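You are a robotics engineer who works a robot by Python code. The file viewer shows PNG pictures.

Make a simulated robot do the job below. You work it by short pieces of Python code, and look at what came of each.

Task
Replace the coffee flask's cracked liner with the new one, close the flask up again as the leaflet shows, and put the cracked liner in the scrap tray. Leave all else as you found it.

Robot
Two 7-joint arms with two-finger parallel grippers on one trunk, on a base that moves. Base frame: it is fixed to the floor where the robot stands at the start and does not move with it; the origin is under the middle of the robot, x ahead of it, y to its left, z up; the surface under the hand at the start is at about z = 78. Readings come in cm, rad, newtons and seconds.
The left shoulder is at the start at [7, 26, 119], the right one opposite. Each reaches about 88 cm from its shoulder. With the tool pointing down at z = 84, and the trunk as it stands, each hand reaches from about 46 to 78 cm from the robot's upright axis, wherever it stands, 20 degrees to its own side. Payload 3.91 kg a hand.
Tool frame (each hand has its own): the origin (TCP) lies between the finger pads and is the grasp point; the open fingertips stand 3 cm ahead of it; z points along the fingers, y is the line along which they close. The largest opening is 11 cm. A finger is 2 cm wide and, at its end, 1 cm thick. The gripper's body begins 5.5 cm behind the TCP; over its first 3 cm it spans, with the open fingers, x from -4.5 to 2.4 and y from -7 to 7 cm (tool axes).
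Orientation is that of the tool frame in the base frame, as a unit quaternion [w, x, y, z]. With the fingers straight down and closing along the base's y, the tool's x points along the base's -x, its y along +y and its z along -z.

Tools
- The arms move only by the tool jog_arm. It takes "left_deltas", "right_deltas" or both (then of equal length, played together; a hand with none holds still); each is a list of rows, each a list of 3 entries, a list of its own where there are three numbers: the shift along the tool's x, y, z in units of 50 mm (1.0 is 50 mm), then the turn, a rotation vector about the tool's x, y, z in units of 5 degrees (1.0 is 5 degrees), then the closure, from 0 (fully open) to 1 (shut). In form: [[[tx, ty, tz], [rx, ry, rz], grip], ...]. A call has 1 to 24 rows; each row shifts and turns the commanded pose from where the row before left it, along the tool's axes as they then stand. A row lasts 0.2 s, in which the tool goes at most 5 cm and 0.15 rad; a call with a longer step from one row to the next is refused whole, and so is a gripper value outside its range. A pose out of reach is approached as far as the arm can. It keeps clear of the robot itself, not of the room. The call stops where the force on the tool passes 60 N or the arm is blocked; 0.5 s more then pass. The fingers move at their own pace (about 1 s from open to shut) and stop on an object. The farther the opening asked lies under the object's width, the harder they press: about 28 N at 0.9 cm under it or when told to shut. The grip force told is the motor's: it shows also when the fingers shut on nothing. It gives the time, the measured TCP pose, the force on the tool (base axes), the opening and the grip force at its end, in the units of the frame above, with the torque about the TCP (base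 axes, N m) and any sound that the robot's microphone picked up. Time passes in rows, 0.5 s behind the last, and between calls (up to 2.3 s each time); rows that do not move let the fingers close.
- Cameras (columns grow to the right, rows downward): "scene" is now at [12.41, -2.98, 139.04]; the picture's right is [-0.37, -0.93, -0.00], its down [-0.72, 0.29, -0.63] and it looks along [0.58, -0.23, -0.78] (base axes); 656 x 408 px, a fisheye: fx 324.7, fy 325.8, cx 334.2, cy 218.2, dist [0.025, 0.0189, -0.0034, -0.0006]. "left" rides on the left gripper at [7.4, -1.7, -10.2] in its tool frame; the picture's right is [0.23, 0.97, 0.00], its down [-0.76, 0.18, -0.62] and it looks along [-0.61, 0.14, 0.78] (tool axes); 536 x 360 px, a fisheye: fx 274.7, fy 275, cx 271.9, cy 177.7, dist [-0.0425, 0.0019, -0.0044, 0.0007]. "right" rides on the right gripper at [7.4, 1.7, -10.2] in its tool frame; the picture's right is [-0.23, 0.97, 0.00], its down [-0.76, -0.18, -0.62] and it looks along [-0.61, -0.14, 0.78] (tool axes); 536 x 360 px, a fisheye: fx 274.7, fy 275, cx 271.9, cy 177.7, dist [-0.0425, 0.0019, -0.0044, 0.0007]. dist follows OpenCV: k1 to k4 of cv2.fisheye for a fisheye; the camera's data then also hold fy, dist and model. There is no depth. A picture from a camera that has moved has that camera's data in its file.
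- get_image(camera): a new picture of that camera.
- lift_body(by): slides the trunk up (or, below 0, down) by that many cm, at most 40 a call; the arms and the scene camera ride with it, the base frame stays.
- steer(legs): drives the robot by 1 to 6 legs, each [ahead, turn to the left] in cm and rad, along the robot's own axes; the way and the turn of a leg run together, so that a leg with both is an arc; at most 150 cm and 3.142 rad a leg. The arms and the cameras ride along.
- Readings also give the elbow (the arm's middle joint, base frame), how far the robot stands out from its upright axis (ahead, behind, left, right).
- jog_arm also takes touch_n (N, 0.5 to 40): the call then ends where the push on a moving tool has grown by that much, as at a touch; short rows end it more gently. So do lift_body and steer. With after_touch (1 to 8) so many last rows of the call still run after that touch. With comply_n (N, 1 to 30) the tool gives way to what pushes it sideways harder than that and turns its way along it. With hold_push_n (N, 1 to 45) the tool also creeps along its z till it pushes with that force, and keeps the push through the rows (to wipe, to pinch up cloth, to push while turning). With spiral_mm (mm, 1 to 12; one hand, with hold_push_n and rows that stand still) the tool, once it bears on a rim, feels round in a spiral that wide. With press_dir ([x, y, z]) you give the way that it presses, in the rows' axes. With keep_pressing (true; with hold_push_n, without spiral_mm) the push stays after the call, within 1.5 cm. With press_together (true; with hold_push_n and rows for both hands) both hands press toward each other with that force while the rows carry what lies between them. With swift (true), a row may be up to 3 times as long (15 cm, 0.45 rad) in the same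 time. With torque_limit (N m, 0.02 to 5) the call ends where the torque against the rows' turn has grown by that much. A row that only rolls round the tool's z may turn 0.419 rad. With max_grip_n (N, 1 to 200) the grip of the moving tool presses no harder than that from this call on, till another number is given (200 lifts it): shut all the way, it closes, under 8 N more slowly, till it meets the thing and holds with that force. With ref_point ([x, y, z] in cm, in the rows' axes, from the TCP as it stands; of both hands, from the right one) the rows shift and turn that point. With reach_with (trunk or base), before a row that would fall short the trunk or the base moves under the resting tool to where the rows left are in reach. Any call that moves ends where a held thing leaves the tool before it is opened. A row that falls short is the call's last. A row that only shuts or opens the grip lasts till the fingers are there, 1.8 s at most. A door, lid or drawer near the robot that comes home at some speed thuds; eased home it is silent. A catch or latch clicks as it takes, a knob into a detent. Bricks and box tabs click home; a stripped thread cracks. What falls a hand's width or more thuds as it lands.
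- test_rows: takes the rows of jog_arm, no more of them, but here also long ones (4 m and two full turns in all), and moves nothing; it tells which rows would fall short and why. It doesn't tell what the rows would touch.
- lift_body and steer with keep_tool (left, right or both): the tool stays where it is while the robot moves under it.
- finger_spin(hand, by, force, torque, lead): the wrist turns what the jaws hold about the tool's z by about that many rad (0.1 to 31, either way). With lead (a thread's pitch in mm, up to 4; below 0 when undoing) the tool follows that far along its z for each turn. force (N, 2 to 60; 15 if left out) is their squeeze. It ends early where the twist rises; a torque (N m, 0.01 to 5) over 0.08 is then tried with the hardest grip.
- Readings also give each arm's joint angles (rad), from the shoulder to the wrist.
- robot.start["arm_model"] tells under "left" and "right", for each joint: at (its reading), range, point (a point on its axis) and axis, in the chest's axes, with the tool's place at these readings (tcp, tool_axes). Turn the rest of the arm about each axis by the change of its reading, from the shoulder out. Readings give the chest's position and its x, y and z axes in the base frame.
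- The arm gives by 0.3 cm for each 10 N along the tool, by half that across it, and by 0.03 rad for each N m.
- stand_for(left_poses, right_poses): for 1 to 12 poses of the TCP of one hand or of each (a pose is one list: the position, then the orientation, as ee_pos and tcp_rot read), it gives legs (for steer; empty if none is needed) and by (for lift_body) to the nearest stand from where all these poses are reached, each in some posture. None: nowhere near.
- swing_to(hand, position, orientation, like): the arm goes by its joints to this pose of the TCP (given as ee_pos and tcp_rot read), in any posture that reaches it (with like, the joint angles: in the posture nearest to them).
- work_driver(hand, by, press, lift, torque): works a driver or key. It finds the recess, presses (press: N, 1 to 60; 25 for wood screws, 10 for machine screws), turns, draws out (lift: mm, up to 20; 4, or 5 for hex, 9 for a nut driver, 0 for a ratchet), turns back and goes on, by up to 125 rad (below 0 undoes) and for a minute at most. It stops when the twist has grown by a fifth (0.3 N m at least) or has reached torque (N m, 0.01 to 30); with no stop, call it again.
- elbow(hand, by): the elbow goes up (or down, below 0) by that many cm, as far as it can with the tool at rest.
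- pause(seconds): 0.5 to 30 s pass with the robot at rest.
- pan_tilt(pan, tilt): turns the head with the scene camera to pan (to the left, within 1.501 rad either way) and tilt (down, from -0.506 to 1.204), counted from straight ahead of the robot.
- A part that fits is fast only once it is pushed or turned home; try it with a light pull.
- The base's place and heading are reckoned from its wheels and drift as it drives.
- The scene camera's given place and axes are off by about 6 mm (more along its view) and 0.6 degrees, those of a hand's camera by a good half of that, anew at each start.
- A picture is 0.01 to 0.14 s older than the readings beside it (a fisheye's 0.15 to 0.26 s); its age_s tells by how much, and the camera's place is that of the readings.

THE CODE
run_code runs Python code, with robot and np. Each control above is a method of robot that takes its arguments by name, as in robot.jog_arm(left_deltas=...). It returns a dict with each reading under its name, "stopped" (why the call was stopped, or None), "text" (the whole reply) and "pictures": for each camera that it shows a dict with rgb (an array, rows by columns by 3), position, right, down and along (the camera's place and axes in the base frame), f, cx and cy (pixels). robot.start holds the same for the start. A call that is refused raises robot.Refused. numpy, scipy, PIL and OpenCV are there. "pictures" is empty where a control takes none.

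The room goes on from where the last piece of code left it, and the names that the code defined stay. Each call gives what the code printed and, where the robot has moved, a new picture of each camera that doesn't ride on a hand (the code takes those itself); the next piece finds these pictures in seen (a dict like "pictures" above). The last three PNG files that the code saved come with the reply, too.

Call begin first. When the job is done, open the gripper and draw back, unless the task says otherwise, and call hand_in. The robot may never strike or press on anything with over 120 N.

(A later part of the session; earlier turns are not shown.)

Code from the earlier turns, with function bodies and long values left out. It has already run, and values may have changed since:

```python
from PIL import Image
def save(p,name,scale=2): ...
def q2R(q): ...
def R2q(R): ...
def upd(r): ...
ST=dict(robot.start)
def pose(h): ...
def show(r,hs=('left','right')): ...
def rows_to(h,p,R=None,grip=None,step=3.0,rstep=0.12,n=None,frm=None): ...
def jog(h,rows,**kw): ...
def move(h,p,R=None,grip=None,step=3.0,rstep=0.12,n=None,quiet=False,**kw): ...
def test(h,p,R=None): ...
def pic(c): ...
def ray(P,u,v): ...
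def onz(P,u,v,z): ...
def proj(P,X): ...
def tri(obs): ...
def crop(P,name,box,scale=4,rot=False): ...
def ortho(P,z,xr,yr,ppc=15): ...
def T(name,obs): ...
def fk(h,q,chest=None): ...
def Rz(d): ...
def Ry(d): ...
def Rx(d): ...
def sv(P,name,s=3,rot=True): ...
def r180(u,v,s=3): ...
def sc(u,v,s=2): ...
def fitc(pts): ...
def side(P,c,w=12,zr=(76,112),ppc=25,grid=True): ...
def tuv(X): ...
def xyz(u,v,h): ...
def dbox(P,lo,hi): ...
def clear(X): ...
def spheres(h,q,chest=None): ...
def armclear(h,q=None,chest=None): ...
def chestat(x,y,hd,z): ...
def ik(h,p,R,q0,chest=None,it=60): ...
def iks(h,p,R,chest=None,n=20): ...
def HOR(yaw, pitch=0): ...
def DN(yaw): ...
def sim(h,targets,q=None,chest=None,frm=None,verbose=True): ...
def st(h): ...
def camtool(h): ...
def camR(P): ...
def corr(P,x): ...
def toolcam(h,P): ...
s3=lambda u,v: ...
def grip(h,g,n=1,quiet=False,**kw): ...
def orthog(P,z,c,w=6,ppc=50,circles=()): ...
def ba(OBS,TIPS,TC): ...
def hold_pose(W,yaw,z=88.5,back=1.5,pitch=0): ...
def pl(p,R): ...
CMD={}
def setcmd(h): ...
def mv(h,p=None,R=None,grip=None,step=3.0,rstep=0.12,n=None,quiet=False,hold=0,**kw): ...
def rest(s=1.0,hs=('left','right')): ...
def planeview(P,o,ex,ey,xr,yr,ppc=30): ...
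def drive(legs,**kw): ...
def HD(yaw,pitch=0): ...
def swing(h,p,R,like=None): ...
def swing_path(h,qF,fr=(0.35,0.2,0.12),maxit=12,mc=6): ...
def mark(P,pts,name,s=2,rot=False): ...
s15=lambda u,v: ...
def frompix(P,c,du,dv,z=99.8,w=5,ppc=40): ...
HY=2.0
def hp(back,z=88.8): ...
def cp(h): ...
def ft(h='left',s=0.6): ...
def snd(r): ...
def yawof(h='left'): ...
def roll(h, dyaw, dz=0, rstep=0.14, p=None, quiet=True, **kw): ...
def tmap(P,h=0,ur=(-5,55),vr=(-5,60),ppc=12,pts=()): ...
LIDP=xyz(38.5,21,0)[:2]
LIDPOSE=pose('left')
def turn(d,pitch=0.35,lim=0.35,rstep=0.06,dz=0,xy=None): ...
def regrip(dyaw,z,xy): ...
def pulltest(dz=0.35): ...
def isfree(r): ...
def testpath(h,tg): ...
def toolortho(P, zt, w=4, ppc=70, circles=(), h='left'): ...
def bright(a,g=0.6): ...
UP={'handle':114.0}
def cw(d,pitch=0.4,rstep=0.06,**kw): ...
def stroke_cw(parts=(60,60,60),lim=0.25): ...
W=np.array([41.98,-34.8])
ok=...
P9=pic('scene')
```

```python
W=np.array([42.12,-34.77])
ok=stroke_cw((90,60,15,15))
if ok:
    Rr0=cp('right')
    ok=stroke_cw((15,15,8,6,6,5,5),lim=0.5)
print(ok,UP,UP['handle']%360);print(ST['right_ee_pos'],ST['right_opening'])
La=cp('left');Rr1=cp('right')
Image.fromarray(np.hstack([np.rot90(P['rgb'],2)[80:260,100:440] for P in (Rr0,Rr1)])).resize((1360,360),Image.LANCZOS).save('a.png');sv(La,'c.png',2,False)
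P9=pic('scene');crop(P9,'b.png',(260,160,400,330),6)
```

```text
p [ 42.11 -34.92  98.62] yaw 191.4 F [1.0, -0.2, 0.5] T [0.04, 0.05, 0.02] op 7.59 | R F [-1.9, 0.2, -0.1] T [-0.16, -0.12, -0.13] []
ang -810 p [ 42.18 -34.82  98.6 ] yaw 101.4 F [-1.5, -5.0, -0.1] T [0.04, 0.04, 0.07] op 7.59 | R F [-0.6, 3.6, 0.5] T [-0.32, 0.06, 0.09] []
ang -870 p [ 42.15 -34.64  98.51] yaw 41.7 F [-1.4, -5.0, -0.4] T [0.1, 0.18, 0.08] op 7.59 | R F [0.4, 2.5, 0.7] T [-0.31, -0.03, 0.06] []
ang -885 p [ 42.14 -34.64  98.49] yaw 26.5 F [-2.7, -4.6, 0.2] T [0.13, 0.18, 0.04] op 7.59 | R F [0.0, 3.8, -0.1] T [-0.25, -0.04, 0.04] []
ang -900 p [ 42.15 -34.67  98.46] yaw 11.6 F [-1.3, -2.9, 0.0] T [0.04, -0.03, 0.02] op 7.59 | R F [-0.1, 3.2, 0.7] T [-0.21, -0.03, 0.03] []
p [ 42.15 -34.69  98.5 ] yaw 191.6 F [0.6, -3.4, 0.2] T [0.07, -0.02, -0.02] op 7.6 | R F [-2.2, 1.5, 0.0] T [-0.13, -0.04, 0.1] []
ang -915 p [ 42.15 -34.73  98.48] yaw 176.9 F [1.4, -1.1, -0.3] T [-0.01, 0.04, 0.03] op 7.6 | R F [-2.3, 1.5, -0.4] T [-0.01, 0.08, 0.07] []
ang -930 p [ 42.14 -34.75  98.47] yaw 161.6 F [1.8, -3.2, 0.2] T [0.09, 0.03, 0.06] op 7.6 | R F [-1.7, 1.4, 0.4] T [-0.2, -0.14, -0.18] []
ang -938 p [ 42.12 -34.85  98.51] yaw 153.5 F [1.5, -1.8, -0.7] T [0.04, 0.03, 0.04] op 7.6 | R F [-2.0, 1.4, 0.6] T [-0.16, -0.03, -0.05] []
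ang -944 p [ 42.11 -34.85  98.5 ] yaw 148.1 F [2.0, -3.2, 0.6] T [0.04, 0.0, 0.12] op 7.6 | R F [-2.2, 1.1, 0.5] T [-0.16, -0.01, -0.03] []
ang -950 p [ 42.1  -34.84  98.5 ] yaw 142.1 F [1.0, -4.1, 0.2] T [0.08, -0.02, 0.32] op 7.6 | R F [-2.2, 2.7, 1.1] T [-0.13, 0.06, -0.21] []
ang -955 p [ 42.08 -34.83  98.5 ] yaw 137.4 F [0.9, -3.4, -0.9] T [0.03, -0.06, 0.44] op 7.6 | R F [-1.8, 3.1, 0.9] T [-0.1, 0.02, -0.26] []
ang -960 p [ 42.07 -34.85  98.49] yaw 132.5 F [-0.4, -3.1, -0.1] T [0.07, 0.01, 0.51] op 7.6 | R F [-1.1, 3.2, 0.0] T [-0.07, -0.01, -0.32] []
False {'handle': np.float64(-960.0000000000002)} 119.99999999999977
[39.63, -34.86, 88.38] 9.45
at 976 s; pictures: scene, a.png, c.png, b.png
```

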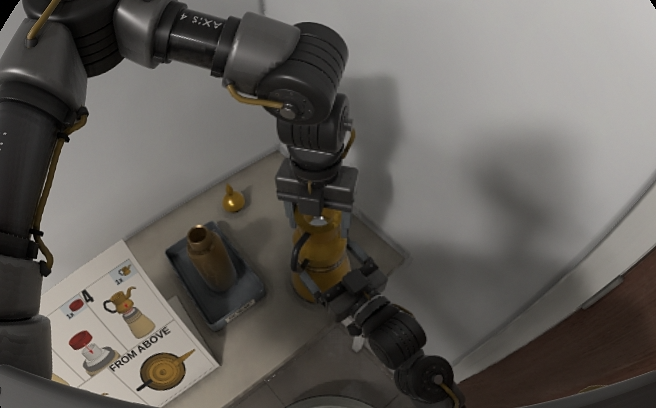

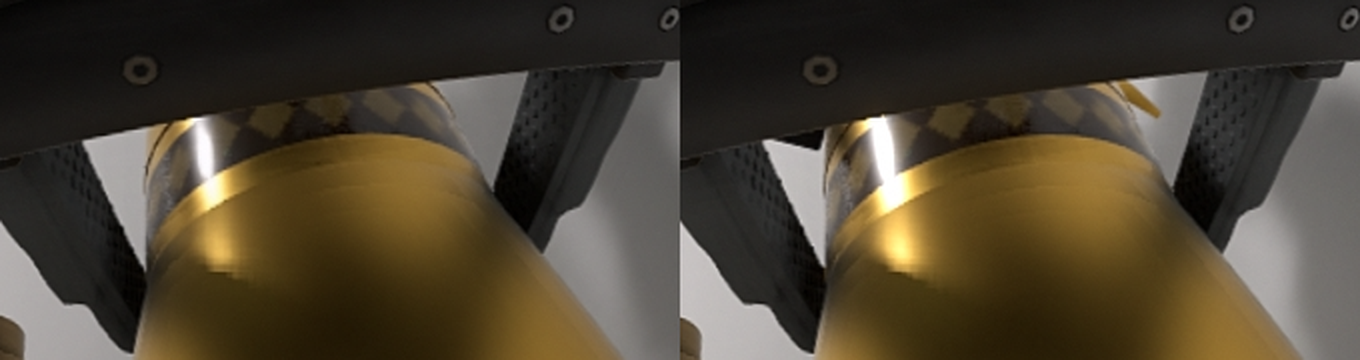

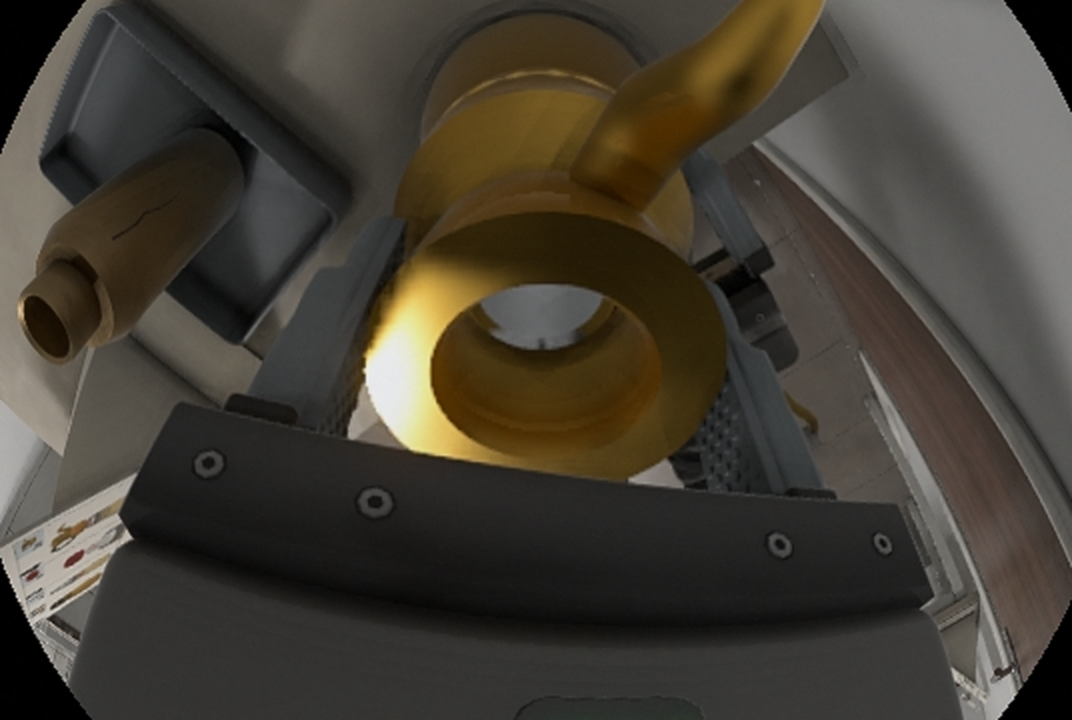

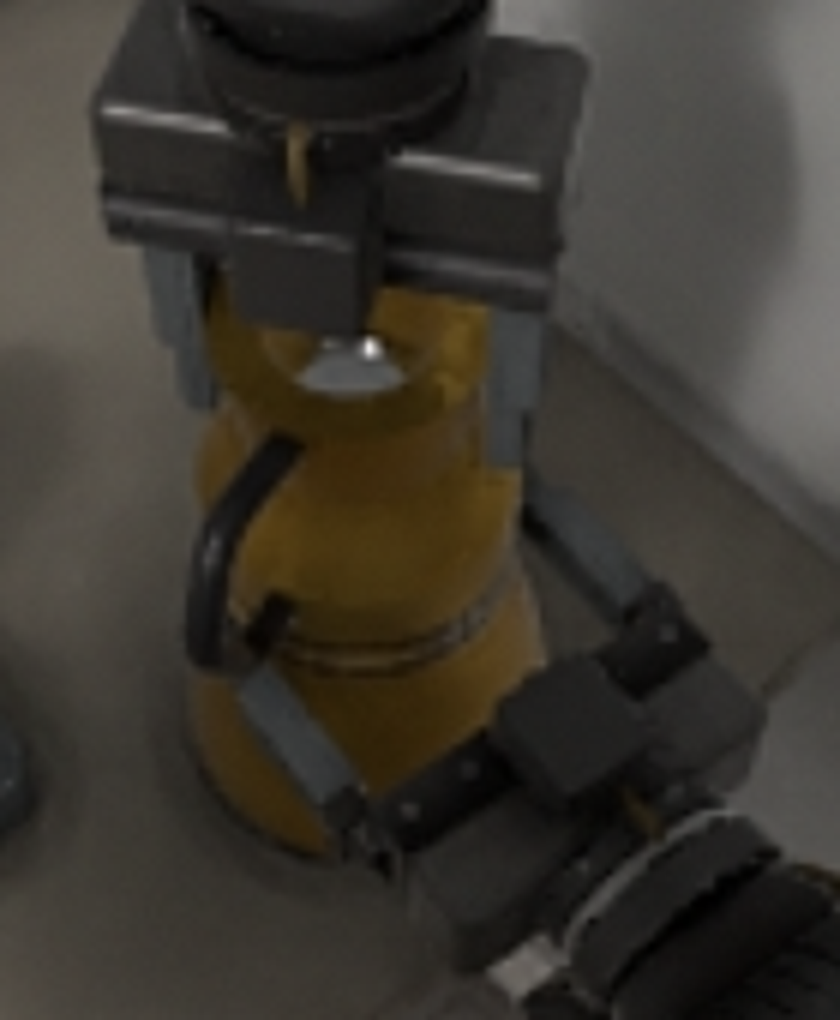

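```python
Ls=[La];Rs=[Rr1]
for d in (3,3,3,2):
    r2,r=cw(d,rstep=0.02)
    r2=ft('left',1.5)
    Ls.append(cp('left'));Rs.append(cp('right'))
    if abs(r2['left_torque'][2])>0.72:break
Image.fromarray(np.vstack([np.hstack([np.rot90(P['rgb'],2)[110:190,180:350] for P in Rs]),np.hstack([P['rgb'][30:130,240:410] for P in Ls])])).resize((340*len(Ls),360),Image.LANCZOS).save('a.png')
```

```text
ang -963 p [ 42.03 -34.84  98.5 ] yaw 129.4 F [-1.0, -2.2, 0.1] T [0.04, -0.01, 0.63] op 7.6 | R F [-2.2, 3.9, 0.5] T [-0.01, 0.01, -0.37] []
p [ 42.04 -34.84  98.5 ] yaw 129.4 F [-0.9, -2.2, 0.5] T [0.02, -0.02, 0.56] op 7.6 | R F [-2.1, 2.8, 0.4] T [0.01, -0.01, -0.37] []
ang -966 p [ 42.02 -34.82  98.5 ] yaw 126.4 F [1.5, -5.0, -0.5] T [-0.01, 0.02, 0.53] op 7.6 | R F [-2.7, 3.4, 0.4] T [0.05, -0.07, -0.32] []
p [ 42.03 -34.82  98.5 ] yaw 126.4 F [1.4, -4.9, 0.4] T [0.11, 0.03, 0.61] op 7.6 | R F [-2.8, 4.6, 1.0] T [-0.13, 0.03, -0.48] []
ang -969 p [ 42.02 -34.8   98.5 ] yaw 123.5 F [0.1, -5.2, -0.1] T [0.01, 0.05, 0.66] op 7.6 | R F [-1.2, 4.2, 1.1] T [-0.06, -0.02, -0.45] []
p [ 42.02 -34.8   98.5 ] yaw 123.5 F [0.8, -4.5, 0.5] T [0.1, 0.12, 0.66] op 7.6 | R F [-2.8, 3.8, 1.5] T [-0.1, -0.05, -0.47] []
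ang -971 p [ 42.06 -34.63  98.38] yaw 122.4 F [-2.5, -2.2, 0.0] T [0.02, 0.03, 1.0] op 7.6 | R F [-1.4, 5.2, 0.8] T [0.02, 0.05, -0.73] []
p [ 42.06 -34.63  98.38] yaw 122.4 F [-1.9, -2.1, -0.3] T [0.06, 0.01, 0.97] op 7.6 | R F [-1.0, 5.2, 0.9] T [-0.09, -0.04, -0.72] []
at 988 s; pictures: scene, a.png
```

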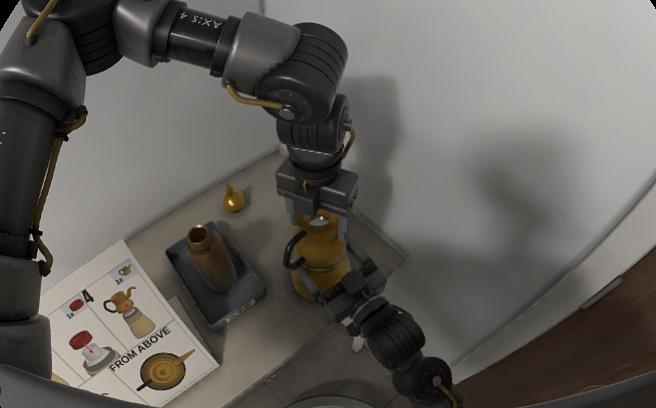

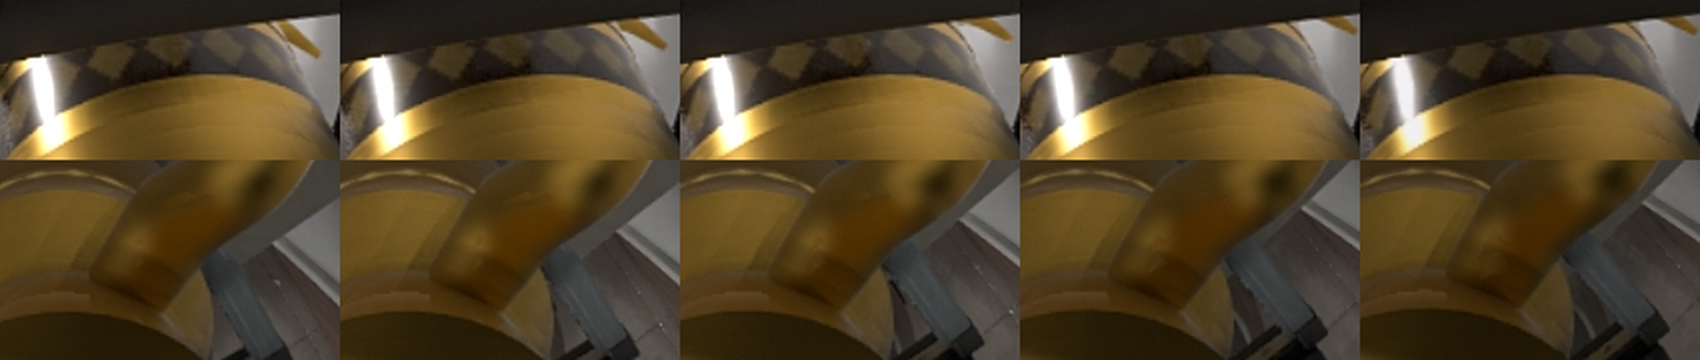

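```python
print(pose('left'), yawof())
```

```text
(array([ 42.06, -34.63,  98.38]), Rotation.from_matrix(array([[ 0.54, -0.84, -0.  ],
                            [-0.84, -0.54, -0.  ],
                            [-0.  ,  0.  , -1.  ]]))) 120.5921897985894
at 988 s; pictures: none, as the robot has not moved
```

```python
ft()
roll('left',1.7,rstep=0.02);ft()
grip('left',0.05)
ft()
setcmd('left')
p,R=CMD['left']
mv('left',[p[0],p[1],108.0],DN(yawof()),step=2)
st('left')
P=cp('left');sv(P,'a.png',2)
```

```text
p [ 42.06 -34.63  98.38] yaw 122.4 F [-1.1, -3.7, 0.5] T [0.02, 0.0, 0.98] op 7.6 | R F [-1.1, 4.9, 0.0] T [-0.02, -0.01, -0.69] []
p [ 42.08 -34.67  98.38] yaw 122.9 F [-0.9, -3.0, 0.6] T [-0.01, 0.01, 0.44] op 7.6 | R F [-1.0, 2.9, 0.1] T [-0.06, -0.01, -0.42] []
t 990.9 stopped None
  left [42.1, -34.66, 98.54] [0.002, 0.876, -0.482, -0.001] F [0.0, -0.2, 0.7] T [-0.04, 0.01, 0.06] open 10.42 gf 0.1
p [ 42.1  -34.69  98.55] yaw 122.4 F [0.2, 0.6, 0.5] T [0.04, 0.0, 0.01] op 10.42 | R F [-1.9, 1.2, 0.9] T [-0.1, -0.06, -0.15] []
t 993.1 stopped None
  left [42.13, -34.68, 107.85] [0.002, 0.876, -0.482, -0.001] F [0.6, -0.3, -0.4] T [0.03, 0.01, 0.0] open 10.42 gf 0.0
  q [2.224, 0.054, -1.918, 1.831, -1.094, 0.553, -0.169] elbow [49.31, -11.77, 141.02] {'rwall': 8.3, 'bwall': 21.7, 'table': 27.0, 'leaf': 19.8} []
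at 993 s; pictures: scene, a.png
```

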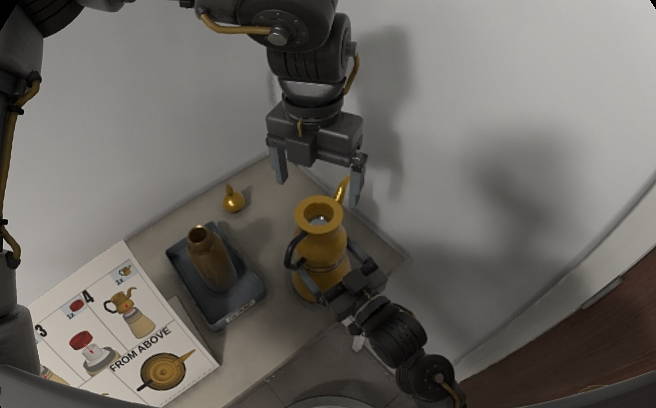

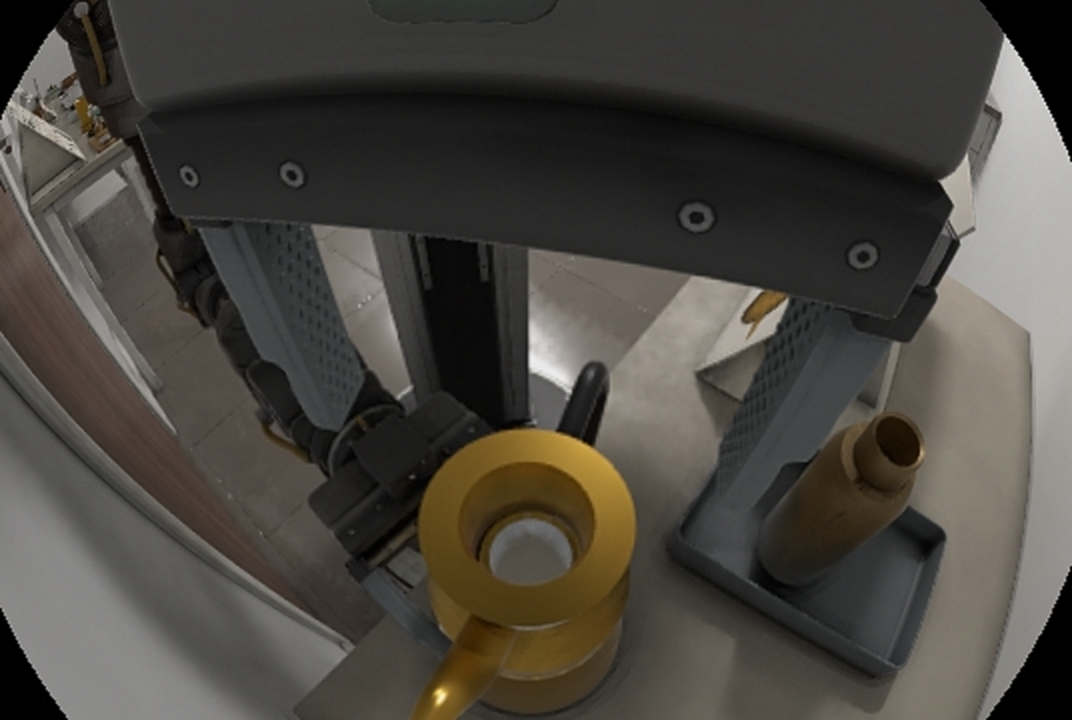

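```python
print(LIDPOSE,LIDP,W)
P=cp('left')
o=orthog(P,99.7,W,14,50,[(W,2.4),(W,3.85)]) if False else None
```

```text
(array([ 70.91, -27.43,  86.7 ]), Rotation.from_matrix(array([[-0.1,  1. , -0. ],
                            [ 1. ,  0.1,  0. ],
                            [ 0. ,  0. , -1. ]]))) [ 70.94 -27.45] [ 42.12 -34.77]
at 993 s; pictures: none, as the robot has not moved
```

```python
Image.fromarray(bright(orthog(P,99.7,W,6,60,(2.4,3.85))) if False else orthog(P,99.7,W,6,60,(2.4,3.85))).save('a.png')
tg=[((42.1,-34.7,112),DN(200)),((42.1,-34.7,112),DN(275.7)),((52,-31,115),DN(275.7)),((62,-29,108),DN(275.7)),((70.91,-27.43,95),DN(275.7)),((70.91,-27.43,86.7),DN(275.7))]
sim('left',tg)
print(ST['text'])
```

```text
[ 42.1 -34.7 112. ] True [ 2.21  0.07 -1.77  1.76 -1.3   0.6   1.1 ] {'rwall': 9.1, 'bwall': 21.3, 'table': 27.4, 'leaf': 19.7} elbow [ 49.65 -11.2  140.84]
[ 42.1 -34.7 112. ] True [ 2.13  0.08 -1.65  1.74 -1.44  0.54  2.38] {'rwall': 9.4, 'bwall': 20.1, 'table': 31.0, 'leaf': 19.1} elbow [ 50.95 -11.92 138.62]
[ 52. -31. 115.] True [ 2.21  0.22 -1.81  1.6  -1.47  0.62  2.05] {'rwall': 11.6, 'bwall': 17.8, 'table': 32.0, 'leaf': 19.0} elbow [ 52.71  -6.43 140.51]
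[ 62. -29. 108.] True [ 2.08  0.3  -1.99  1.43 -1.39  0.52  1.79] {'rwall': 13.7, 'bwall': 10.6, 'table': 27.0, 'leaf': 16.9} elbow [ 56.25  -5.28 135.79]
[ 70.91 -27.43  95.  ] True [ 1.84  0.3  -2.15  1.14 -1.21  0.44  1.56] {'rwall': 14.5, 'bwall': 1.5, 'table': 14.0, 'leaf': 12.4} elbow [ 58.99  -6.86 127.03]
[ 70.91 -27.43  86.7 ] True [ 1.7   0.28 -2.17  1.09 -1.11  0.36  1.57] {'rwall': 15.0, 'bwall': 1.5, 'table': 5.7, 'leaf': 8.5} elbow [ 59.51  -7.75 121.6 ]
time_s: 993.1
left_ee_pos: [42.13, -34.68, 107.85]
left_tcp_rot: [0.002, 0.876, -0.482, -0.001]
left_contact_force: [0.6, -0.3, -0.4]
left_torque: [0.03, 0.01, 0.0]
left_opening: 10.42
left_grasp_force: 0.0
left_joint angles: [2.224, 0.054, -1.918, 1.831, -1.094, 0.553, -0.169]
left_elbow: [49.31, -11.77, 141.02]
right_ee_pos: [39.7, -34.9, 88.41]
right_tcp_rot: [0.708, -0.018, 0.706, 0.013]
right_contact_force: [-1.5, -0.1, 0.2]
right_torque: [0.17, -0.06, 0.13]
right_opening: 9.44
right_grasp_force: 26.5
right_joint angles: [-0.161, 0.112, -0.599, 2.107, -0.047, -0.337, 0.009]
right_elbow: [-9.59, -35.99, 81.17]
left joints allow a turn about the tool's z of: [2.967, -3.142]
trunk travel left (down, up): [-69.7, 24.3]
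robot x, y, heading: [3.95, -10.6, -0.614]
stands out: [55.0, 28.4, 32.8, 35.9]
chest position: [3.89, -10.6, 118.73]
chest axes: [[0.8195, -0.5731, -0.0001], [0.5731, 0.8195, 0.0002], [0.0, -0.0002, 1.0]]
head pan, tilt: [0.002, 0.902]
at 993 s; pictures: a.png
```

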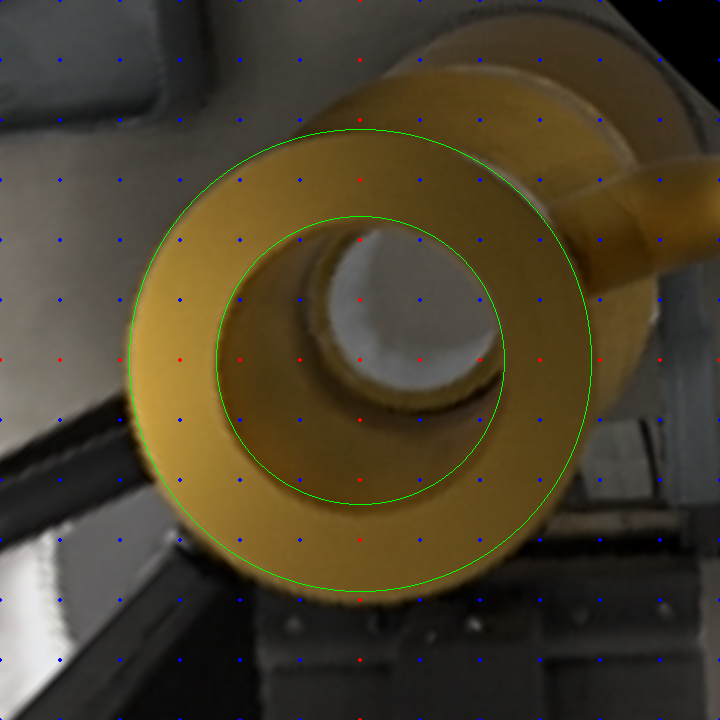

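```python
mv('left',(42.1,-34.7,112),DN(122.4),grip=0.65,quiet=True)
roll('left',275.7-122.4)
mv('left',(52,-31,115),DN(275.7),quiet=True)
mv('left',(62,-29,108),DN(275.7),quiet=True)
mv('left',(70.91,-27.43,95),DN(275.7),step=2)
st('left')
P=cp('left');sv(P,'a.png',2)
Image.fromarray(orthog(P,88.0,(70.91,-27.43),6,60,(0.8,2.9))).save('b.png')
```

```text
t 1003.2 stopped None
  left [70.92, -27.38, 94.94] [-0.001, 0.672, 0.741, 0.001] F [0.1, -0.7, 0.0] T [-0.05, -0.03, 0.0] open 3.91 gf 0.1
  q [1.874, 0.281, -2.243, 1.171, -1.133, 0.489, 1.606] elbow [58.45, -7.16, 128.06] {'rwall': 15.0, 'bwall': 1.5, 'table': 13.9, 'leaf': 12.9} []
at 1003 s; pictures: scene, a.png, b.png
```

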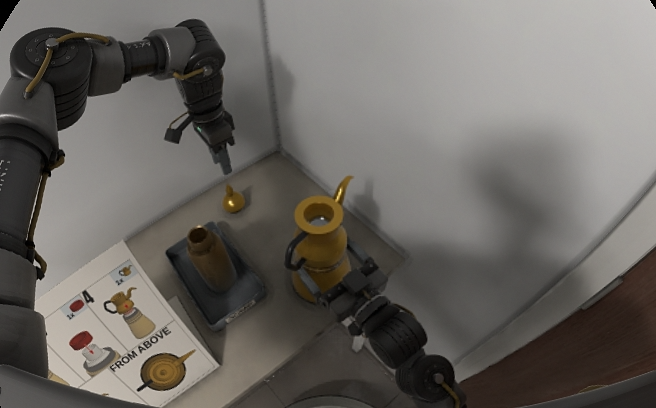

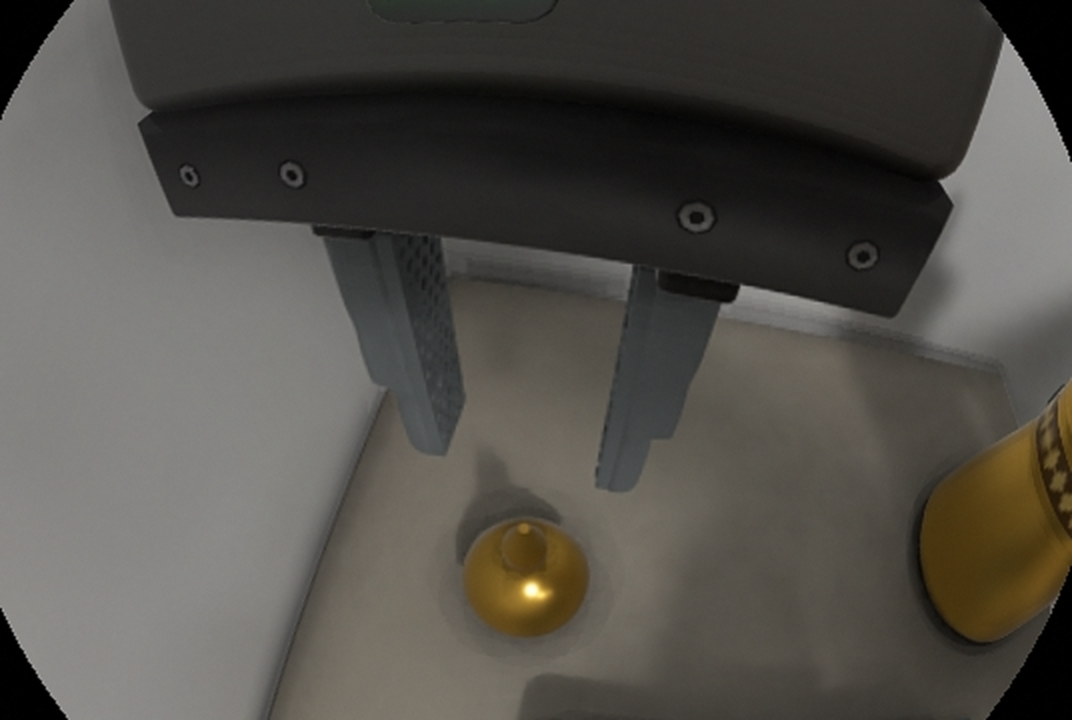

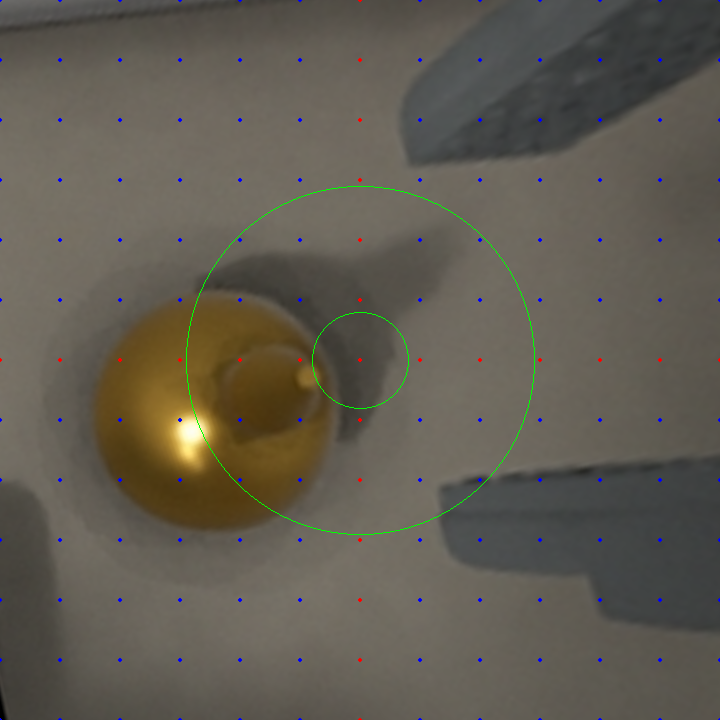

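```python
r=mv('left',(70.91,-27.43,90),DN(275.7),step=1.5,touch_n=3)
r=mv('left',(70.91,-27.43,86.7),DN(275.7),step=0.8,touch_n=3)
P=cp('left');sv(P,'a.png',2)
Image.fromarray(np.hstack([toolortho(P,1.0,4,60,(0.3,0.8)),toolortho(P,5.5,4,60,(2.85,))])).save('b.png')
```

```text
t 1005.6 stopped None
  left [70.76, -27.67, 89.92] [0.0, 0.672, 0.741, 0.001] F [-0.8, -0.9, -0.4] T [0.03, -0.02, -0.01] open 3.91 gf 0.1
t 1007.3 stopped None
  left [70.89, -27.6, 86.69] [0.0, 0.672, 0.741, 0.001] F [0.1, 0.1, -1.0] T [-0.05, -0.02, 0.03] open 3.91 gf 0.1
at 1007 s; pictures: scene, a.png, b.png
```

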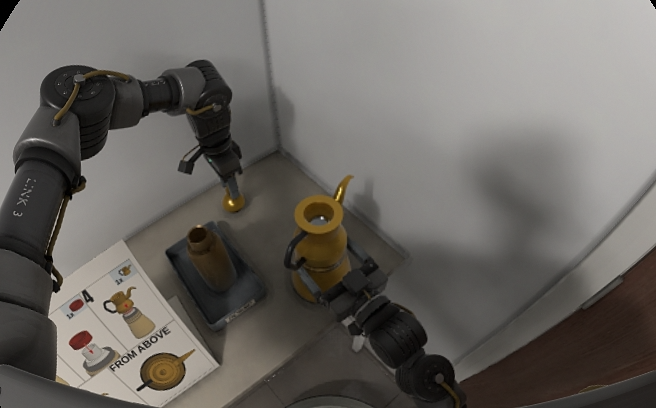

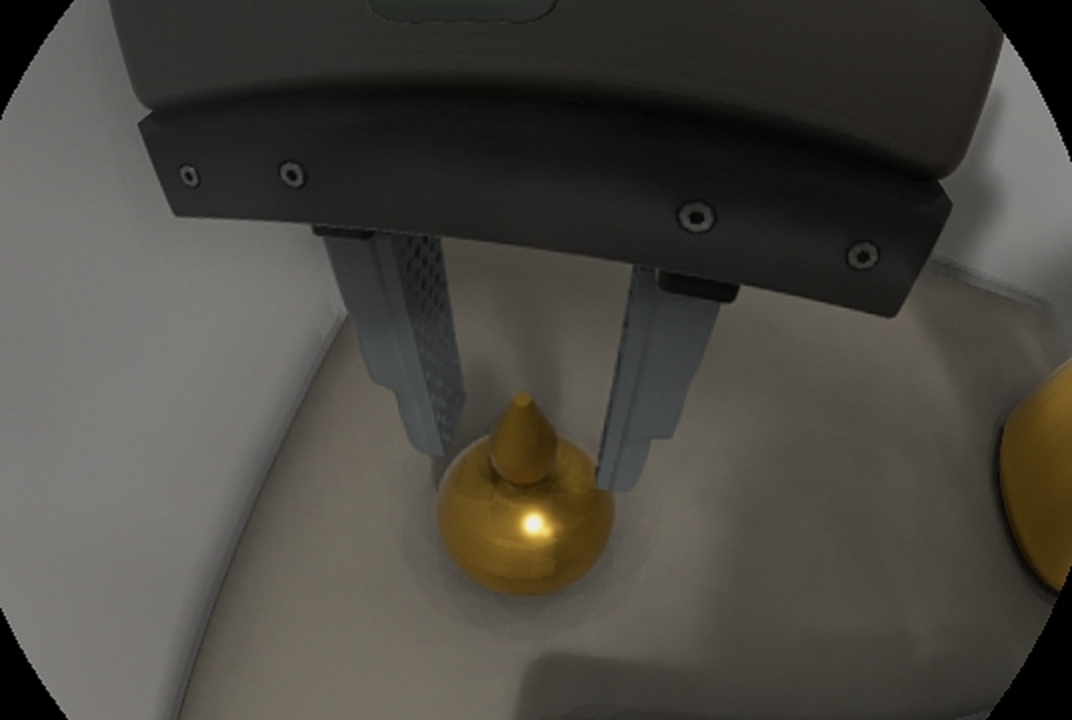

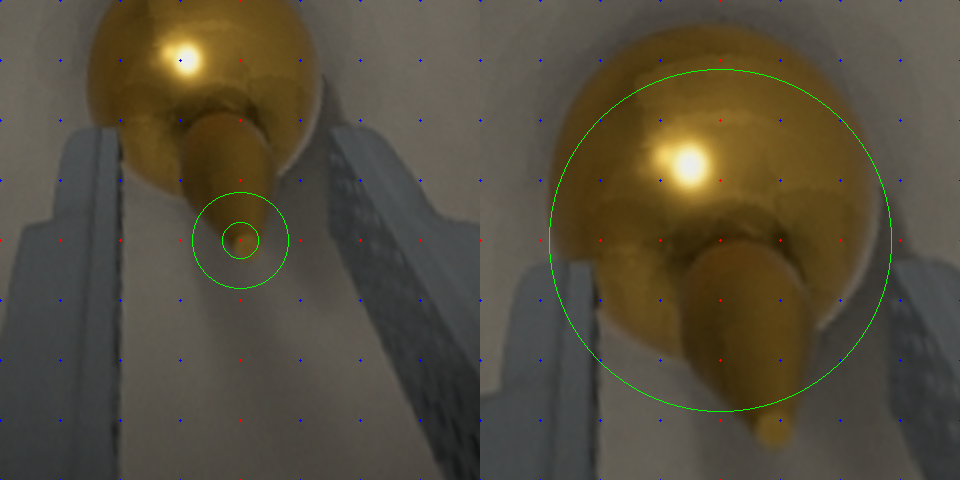

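```python
Ps=[P]
mv('left',(70.91,-27.43,92),DN(275.7),step=1.5,quiet=True);rest();Ps.append(cp('left'))
mv('left',(70.91,-30.5,93),DN(275.7),step=1.5,quiet=True);rest();Ps.append(cp('left'))
mv('left',(70.91,-24.5,92),DN(275.7),step=1.5,quiet=True);rest();Ps.append(cp('left'))
mv('left',(70.91,-27.43,92),DN(275.7),step=1.5,quiet=True)
rows=[np.hstack([orthog(Q,z,(70.91,-27.43),2,70) for Q in Ps]) for z in (86.6,86.1,85.6)]
Image.fromarray(np.vstack(rows)).save('a.png')
rows=[np.hstack([orthog(Q,z,(70.91,-27.43),4,35,(2.9,)) for Q in Ps]) for z in (81.5,80.8)]
Image.fromarray(np.vstack(rows)).save('b.png')
```

```text
t 1009.6 stopped None
  left [70.85, -27.65, 91.98] [0.0, 0.672, 0.741, 0.001] F [-0.5, 0.6, 0.0] T [0.03, -0.03, 0.01] open 3.91 gf 0.0
  right [39.68, -34.9, 88.42] [0.708, -0.017, 0.706, 0.011] F [-1.4, -0.5, 1.6] T [0.1, 0.08, 0.3] open 9.44 gf 26.2
t 1012.2 stopped None
  left [70.99, -30.63, 92.91] [0.0, 0.672, 0.741, 0.001] F [-0.1, -0.1, -0.8] T [-0.03, 0.0, 0.0] open 3.91 gf 0.1
  right [39.68, -34.9, 88.43] [0.708, -0.018, 0.706, 0.011] F [-2.1, -1.0, 1.2] T [-0.21, -0.1, -0.18] open 9.44 gf 26.3
t 1014.6 stopped None
  left [70.89, -24.51, 92.02] [0.0, 0.672, 0.741, 0.001] F [0.3, 0.9, -0.2] T [-0.02, 0.0, 0.0] open 3.91 gf 0.0
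  right [39.68, -34.9, 88.43] [0.708, -0.018, 0.706, 0.012] F [-2.1, 0.5, 0.6] T [-0.06, -0.08, -0.27] open 9.44 gf 26.5
at 1015 s; pictures: scene, a.png, b.png
```

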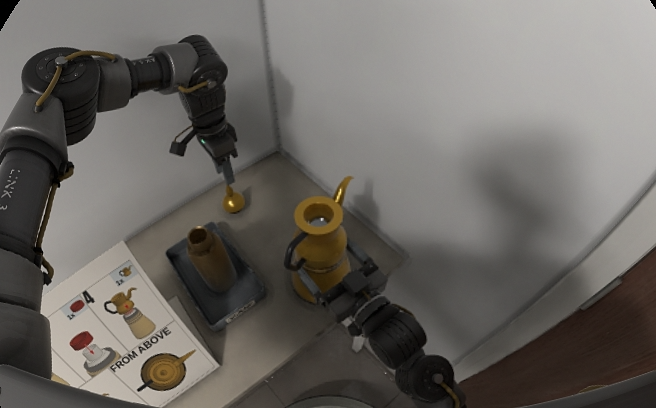

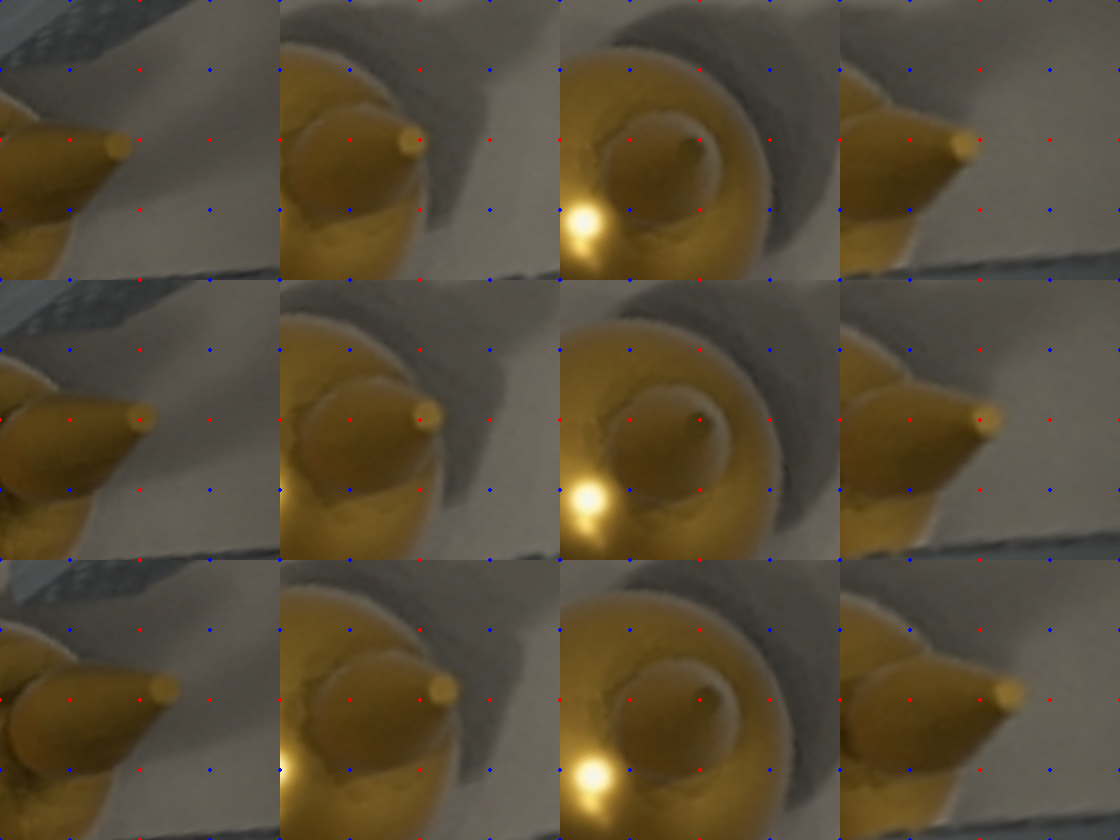

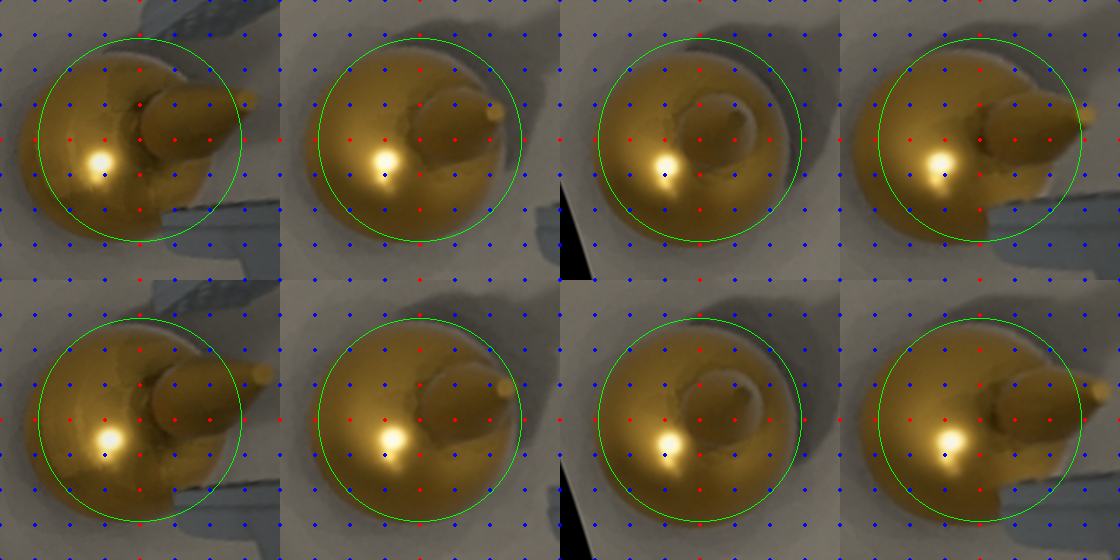

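```python
def goto(h,p,R,it=2,**kw):
    p=np.array(p,float);c=p.copy()
    mv(h,c,R,quiet=True,**kw)
    for i in range(it):
        e=p-pose(h)[0]
        if np.linalg.norm(e)<0.06:break
        c=c+0.8*e;mv(h,c,R,quiet=True,step=0.5)
    print(pose(h)[0])
goto('left',(70.93,-27.47,86.7),DN(275.7),step=1.0)
grip('left',1.0,max_grip_n=8)
grip('left',1.0,max_grip_n=200,n=3)
ft()
P=cp('left');sv(P,'a.png',2)
```

```text
[ 70.89 -27.48  86.73]
t 1019.5 stopped None
  left [70.94, -27.55, 86.76] [0.002, 0.673, 0.74, 0.001] F [0.3, 0.2, 0.6] T [0.02, -0.02, 0.0] open 1.73 gf 6.3
t 1020.2 stopped None
  left [70.93, -27.55, 86.76] [0.002, 0.673, 0.74, 0.001] F [0.1, 1.0, 0.8] T [0.0, -0.03, 0.04] open 1.65 gf 26.4
p [ 70.92 -27.56  86.76] yaw 275.4 F [0.9, -0.2, -0.2] T [0.02, 0.0, 0.0] op 1.65 | R F [-1.7, -0.3, 1.0] T [-0.09, -0.09, -0.22] []
at 1021 s; pictures: scene, a.png
```

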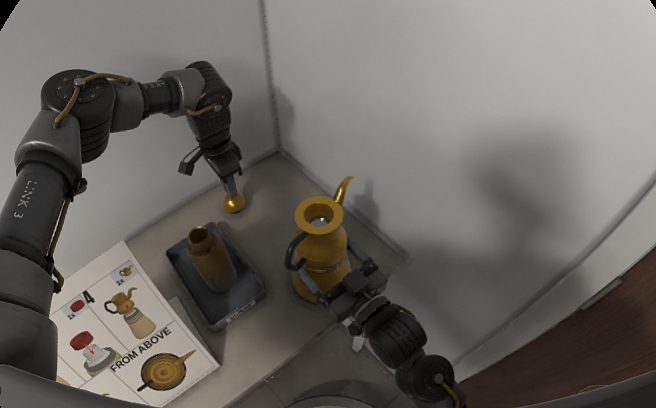

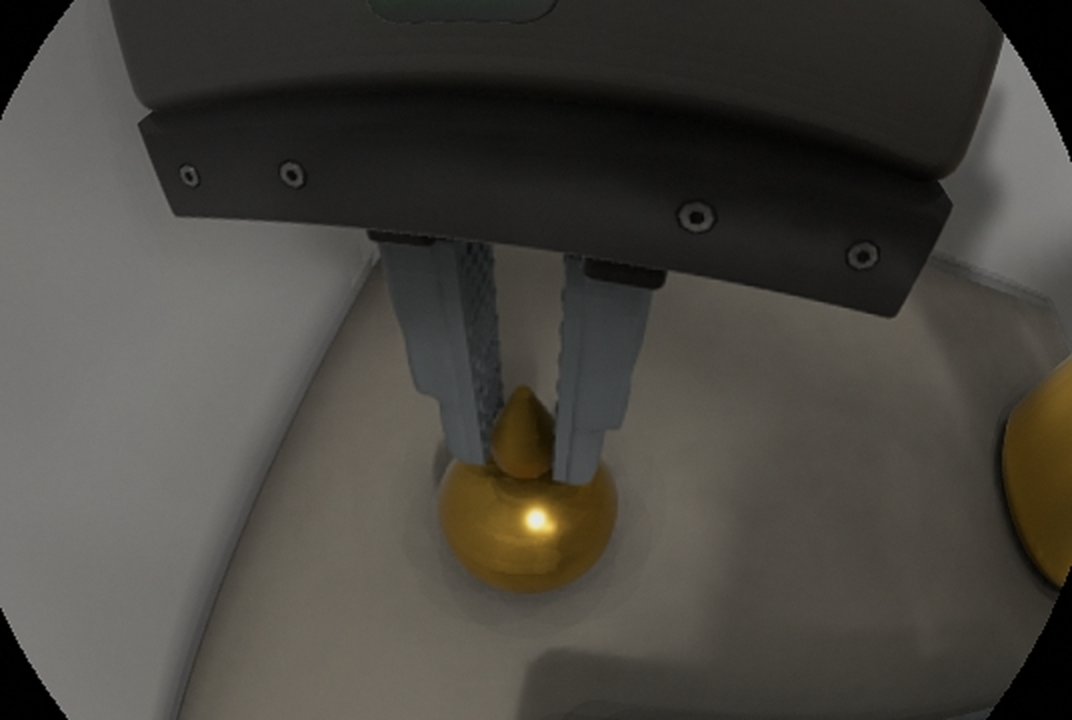

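```python
mv('left',(70.93,-27.45,90),DN(275.7),step=0.8)
mv('left',(70.9,-27.43,96),DN(275.7),step=1.5,quiet=True)
mv('left',(62,-29,108),DN(275.7),step=2,quiet=True)
mv('left',(52,-31,115),DN(275.7),step=2,quiet=True)
mv('left',(42.05,-34.77,113),DN(275.7),step=2)
rest();st('left')
P=cp('left');sv(P,'a.png',2)
S=pic('scene');crop(S,'b.png',(250,100,400,280),5)
Image.fromarray(np.hstack([orthog(P,99.7,W,6,40,(2.4,3.85)),toolortho(P,0.65,4,60,(0.3,0.8))])).save('c.png')
```

```text
t 1022.2 stopped None
  left [70.94, -27.67, 89.98] [0.002, 0.673, 0.74, 0.001] F [-1.1, 0.5, 0.2] T [0.0, -0.01, 0.01] open 1.65 gf 25.6
t 1029.0 stopped None
  left [42.03, -34.81, 112.94] [0.002, 0.673, 0.74, 0.001] F [-0.1, -0.1, -1.1] T [0.02, -0.03, 0.02] open 1.65 gf 25.5
t 1030.0 stopped None
  left [42.07, -34.79, 112.94] [0.002, 0.673, 0.74, 0.001] F [-0.4, -0.3, 0.0] T [0.01, 0.0, 0.0] open 1.65 gf 26.2
  right [39.68, -34.91, 88.44] [0.708, -0.018, 0.706, 0.012] F [-1.5, -0.1, 0.5] T [-0.21, -0.15, -0.33] open 9.42 gf 25.7
  q [2.286, 0.059, -1.852, 1.766, -1.194, 0.653, 2.435] elbow [48.14, -10.63, 143.06] {'rwall': 10.8, 'bwall': 22.8, 'table': 32.0, 'leaf': 20.5} []
at 1030 s; pictures: scene, a.png, b.png, c.png
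```

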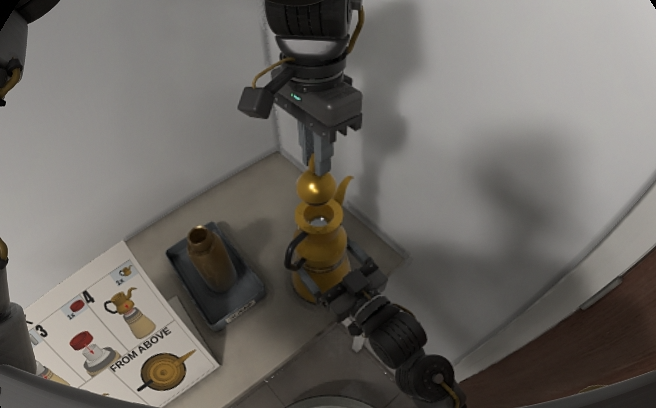

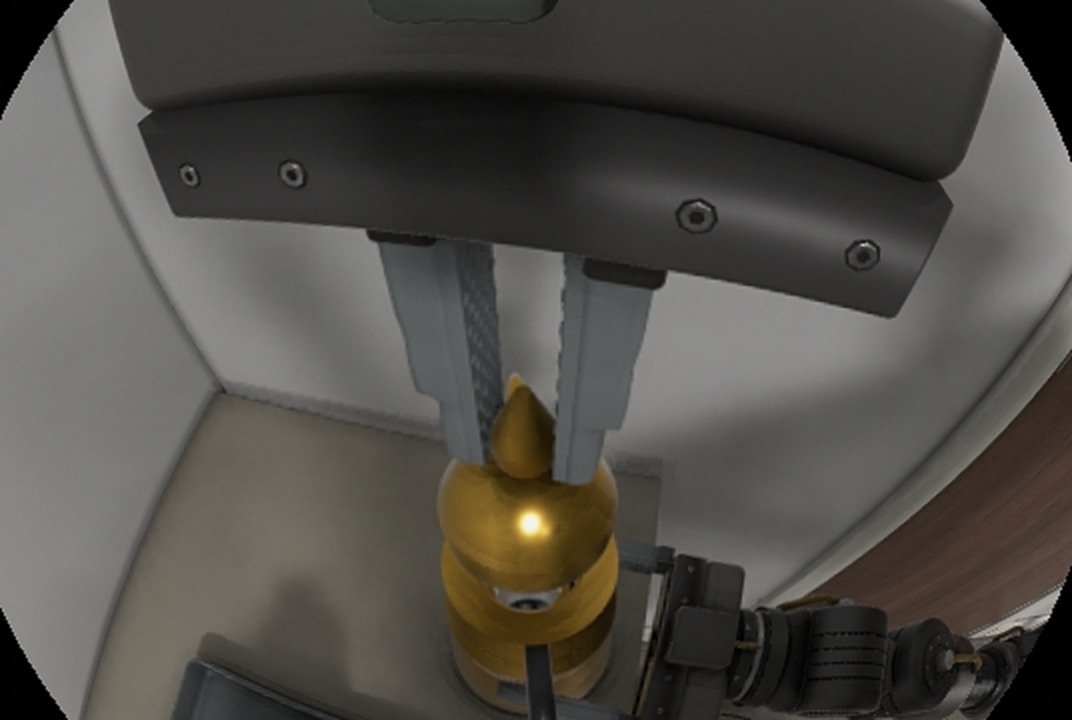

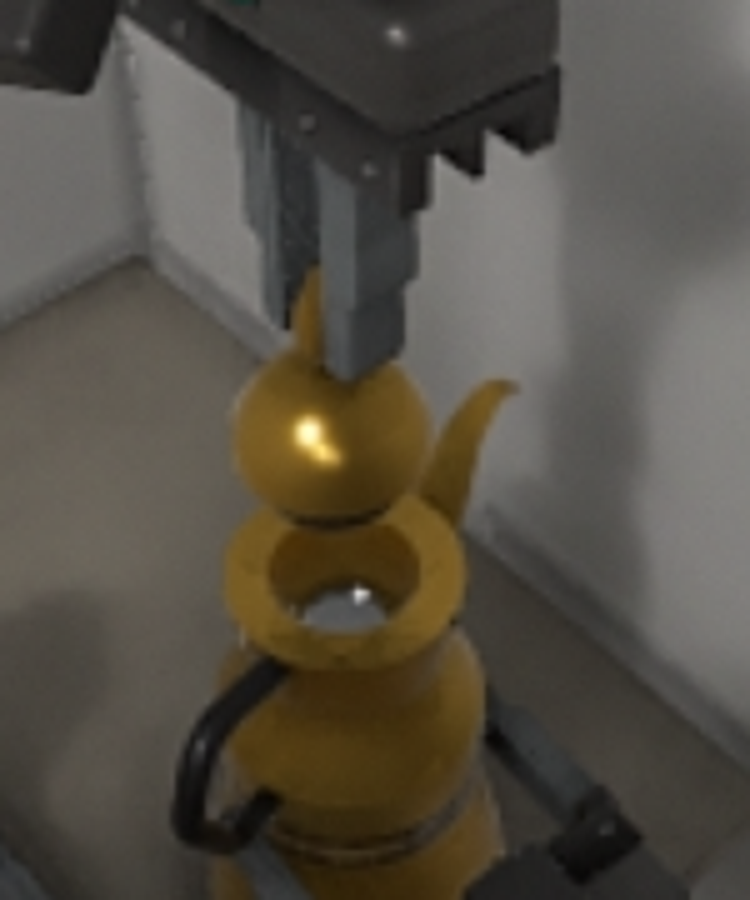

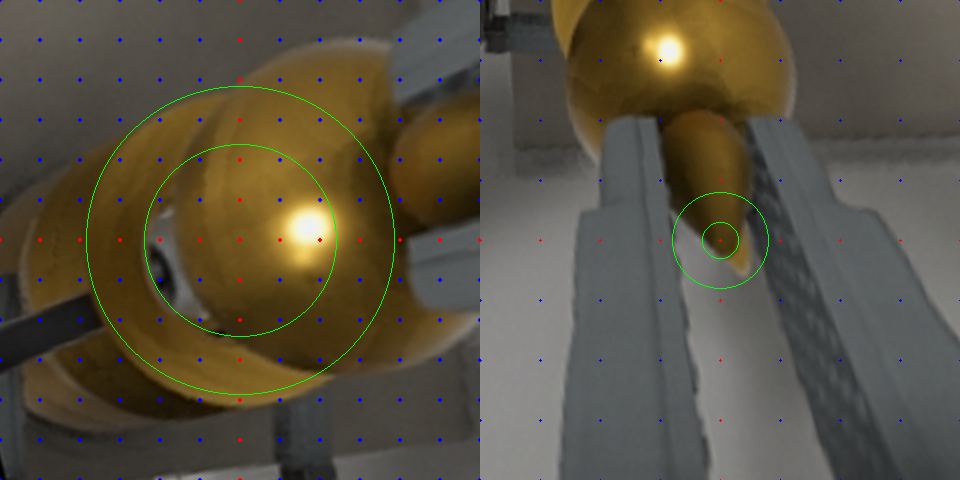

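```python
goto('left',(42.0,-34.76,109.2),DN(275.7),step=1.0)
r=mv('left',CMD['left'][0]-[0,0,2.4],None,step=0.25,touch_n=2.5)
ft()
P=cp('left');sv(P,'a.png',2)
S=pic('scene');crop(S,'b.png',(250,100,400,280),5)
```

```text
[ 42.   -34.76 109.25]
t 1033.4 stopped stopped in row 6 (left hand): the force on the tool changed by as much as was asked; the commanded pose now lies on the row's line, as far along as the tool got
  left [41.95, -34.91, 107.88] [0.002, 0.673, 0.74, 0.002] F [0.5, 0.2, -0.7] T [-0.02, -0.01, 0.0] open 1.65 gf 26.0
p [ 41.95 -34.91 107.89] yaw 275.4 F [-0.3, 0.5, -1.3] T [-0.03, -0.04, 0.02] op 1.65 | R F [-0.9, 0.2, 0.2] T [-0.19, -0.09, -0.34] []
at 1034 s; pictures: scene, a.png, b.png
```

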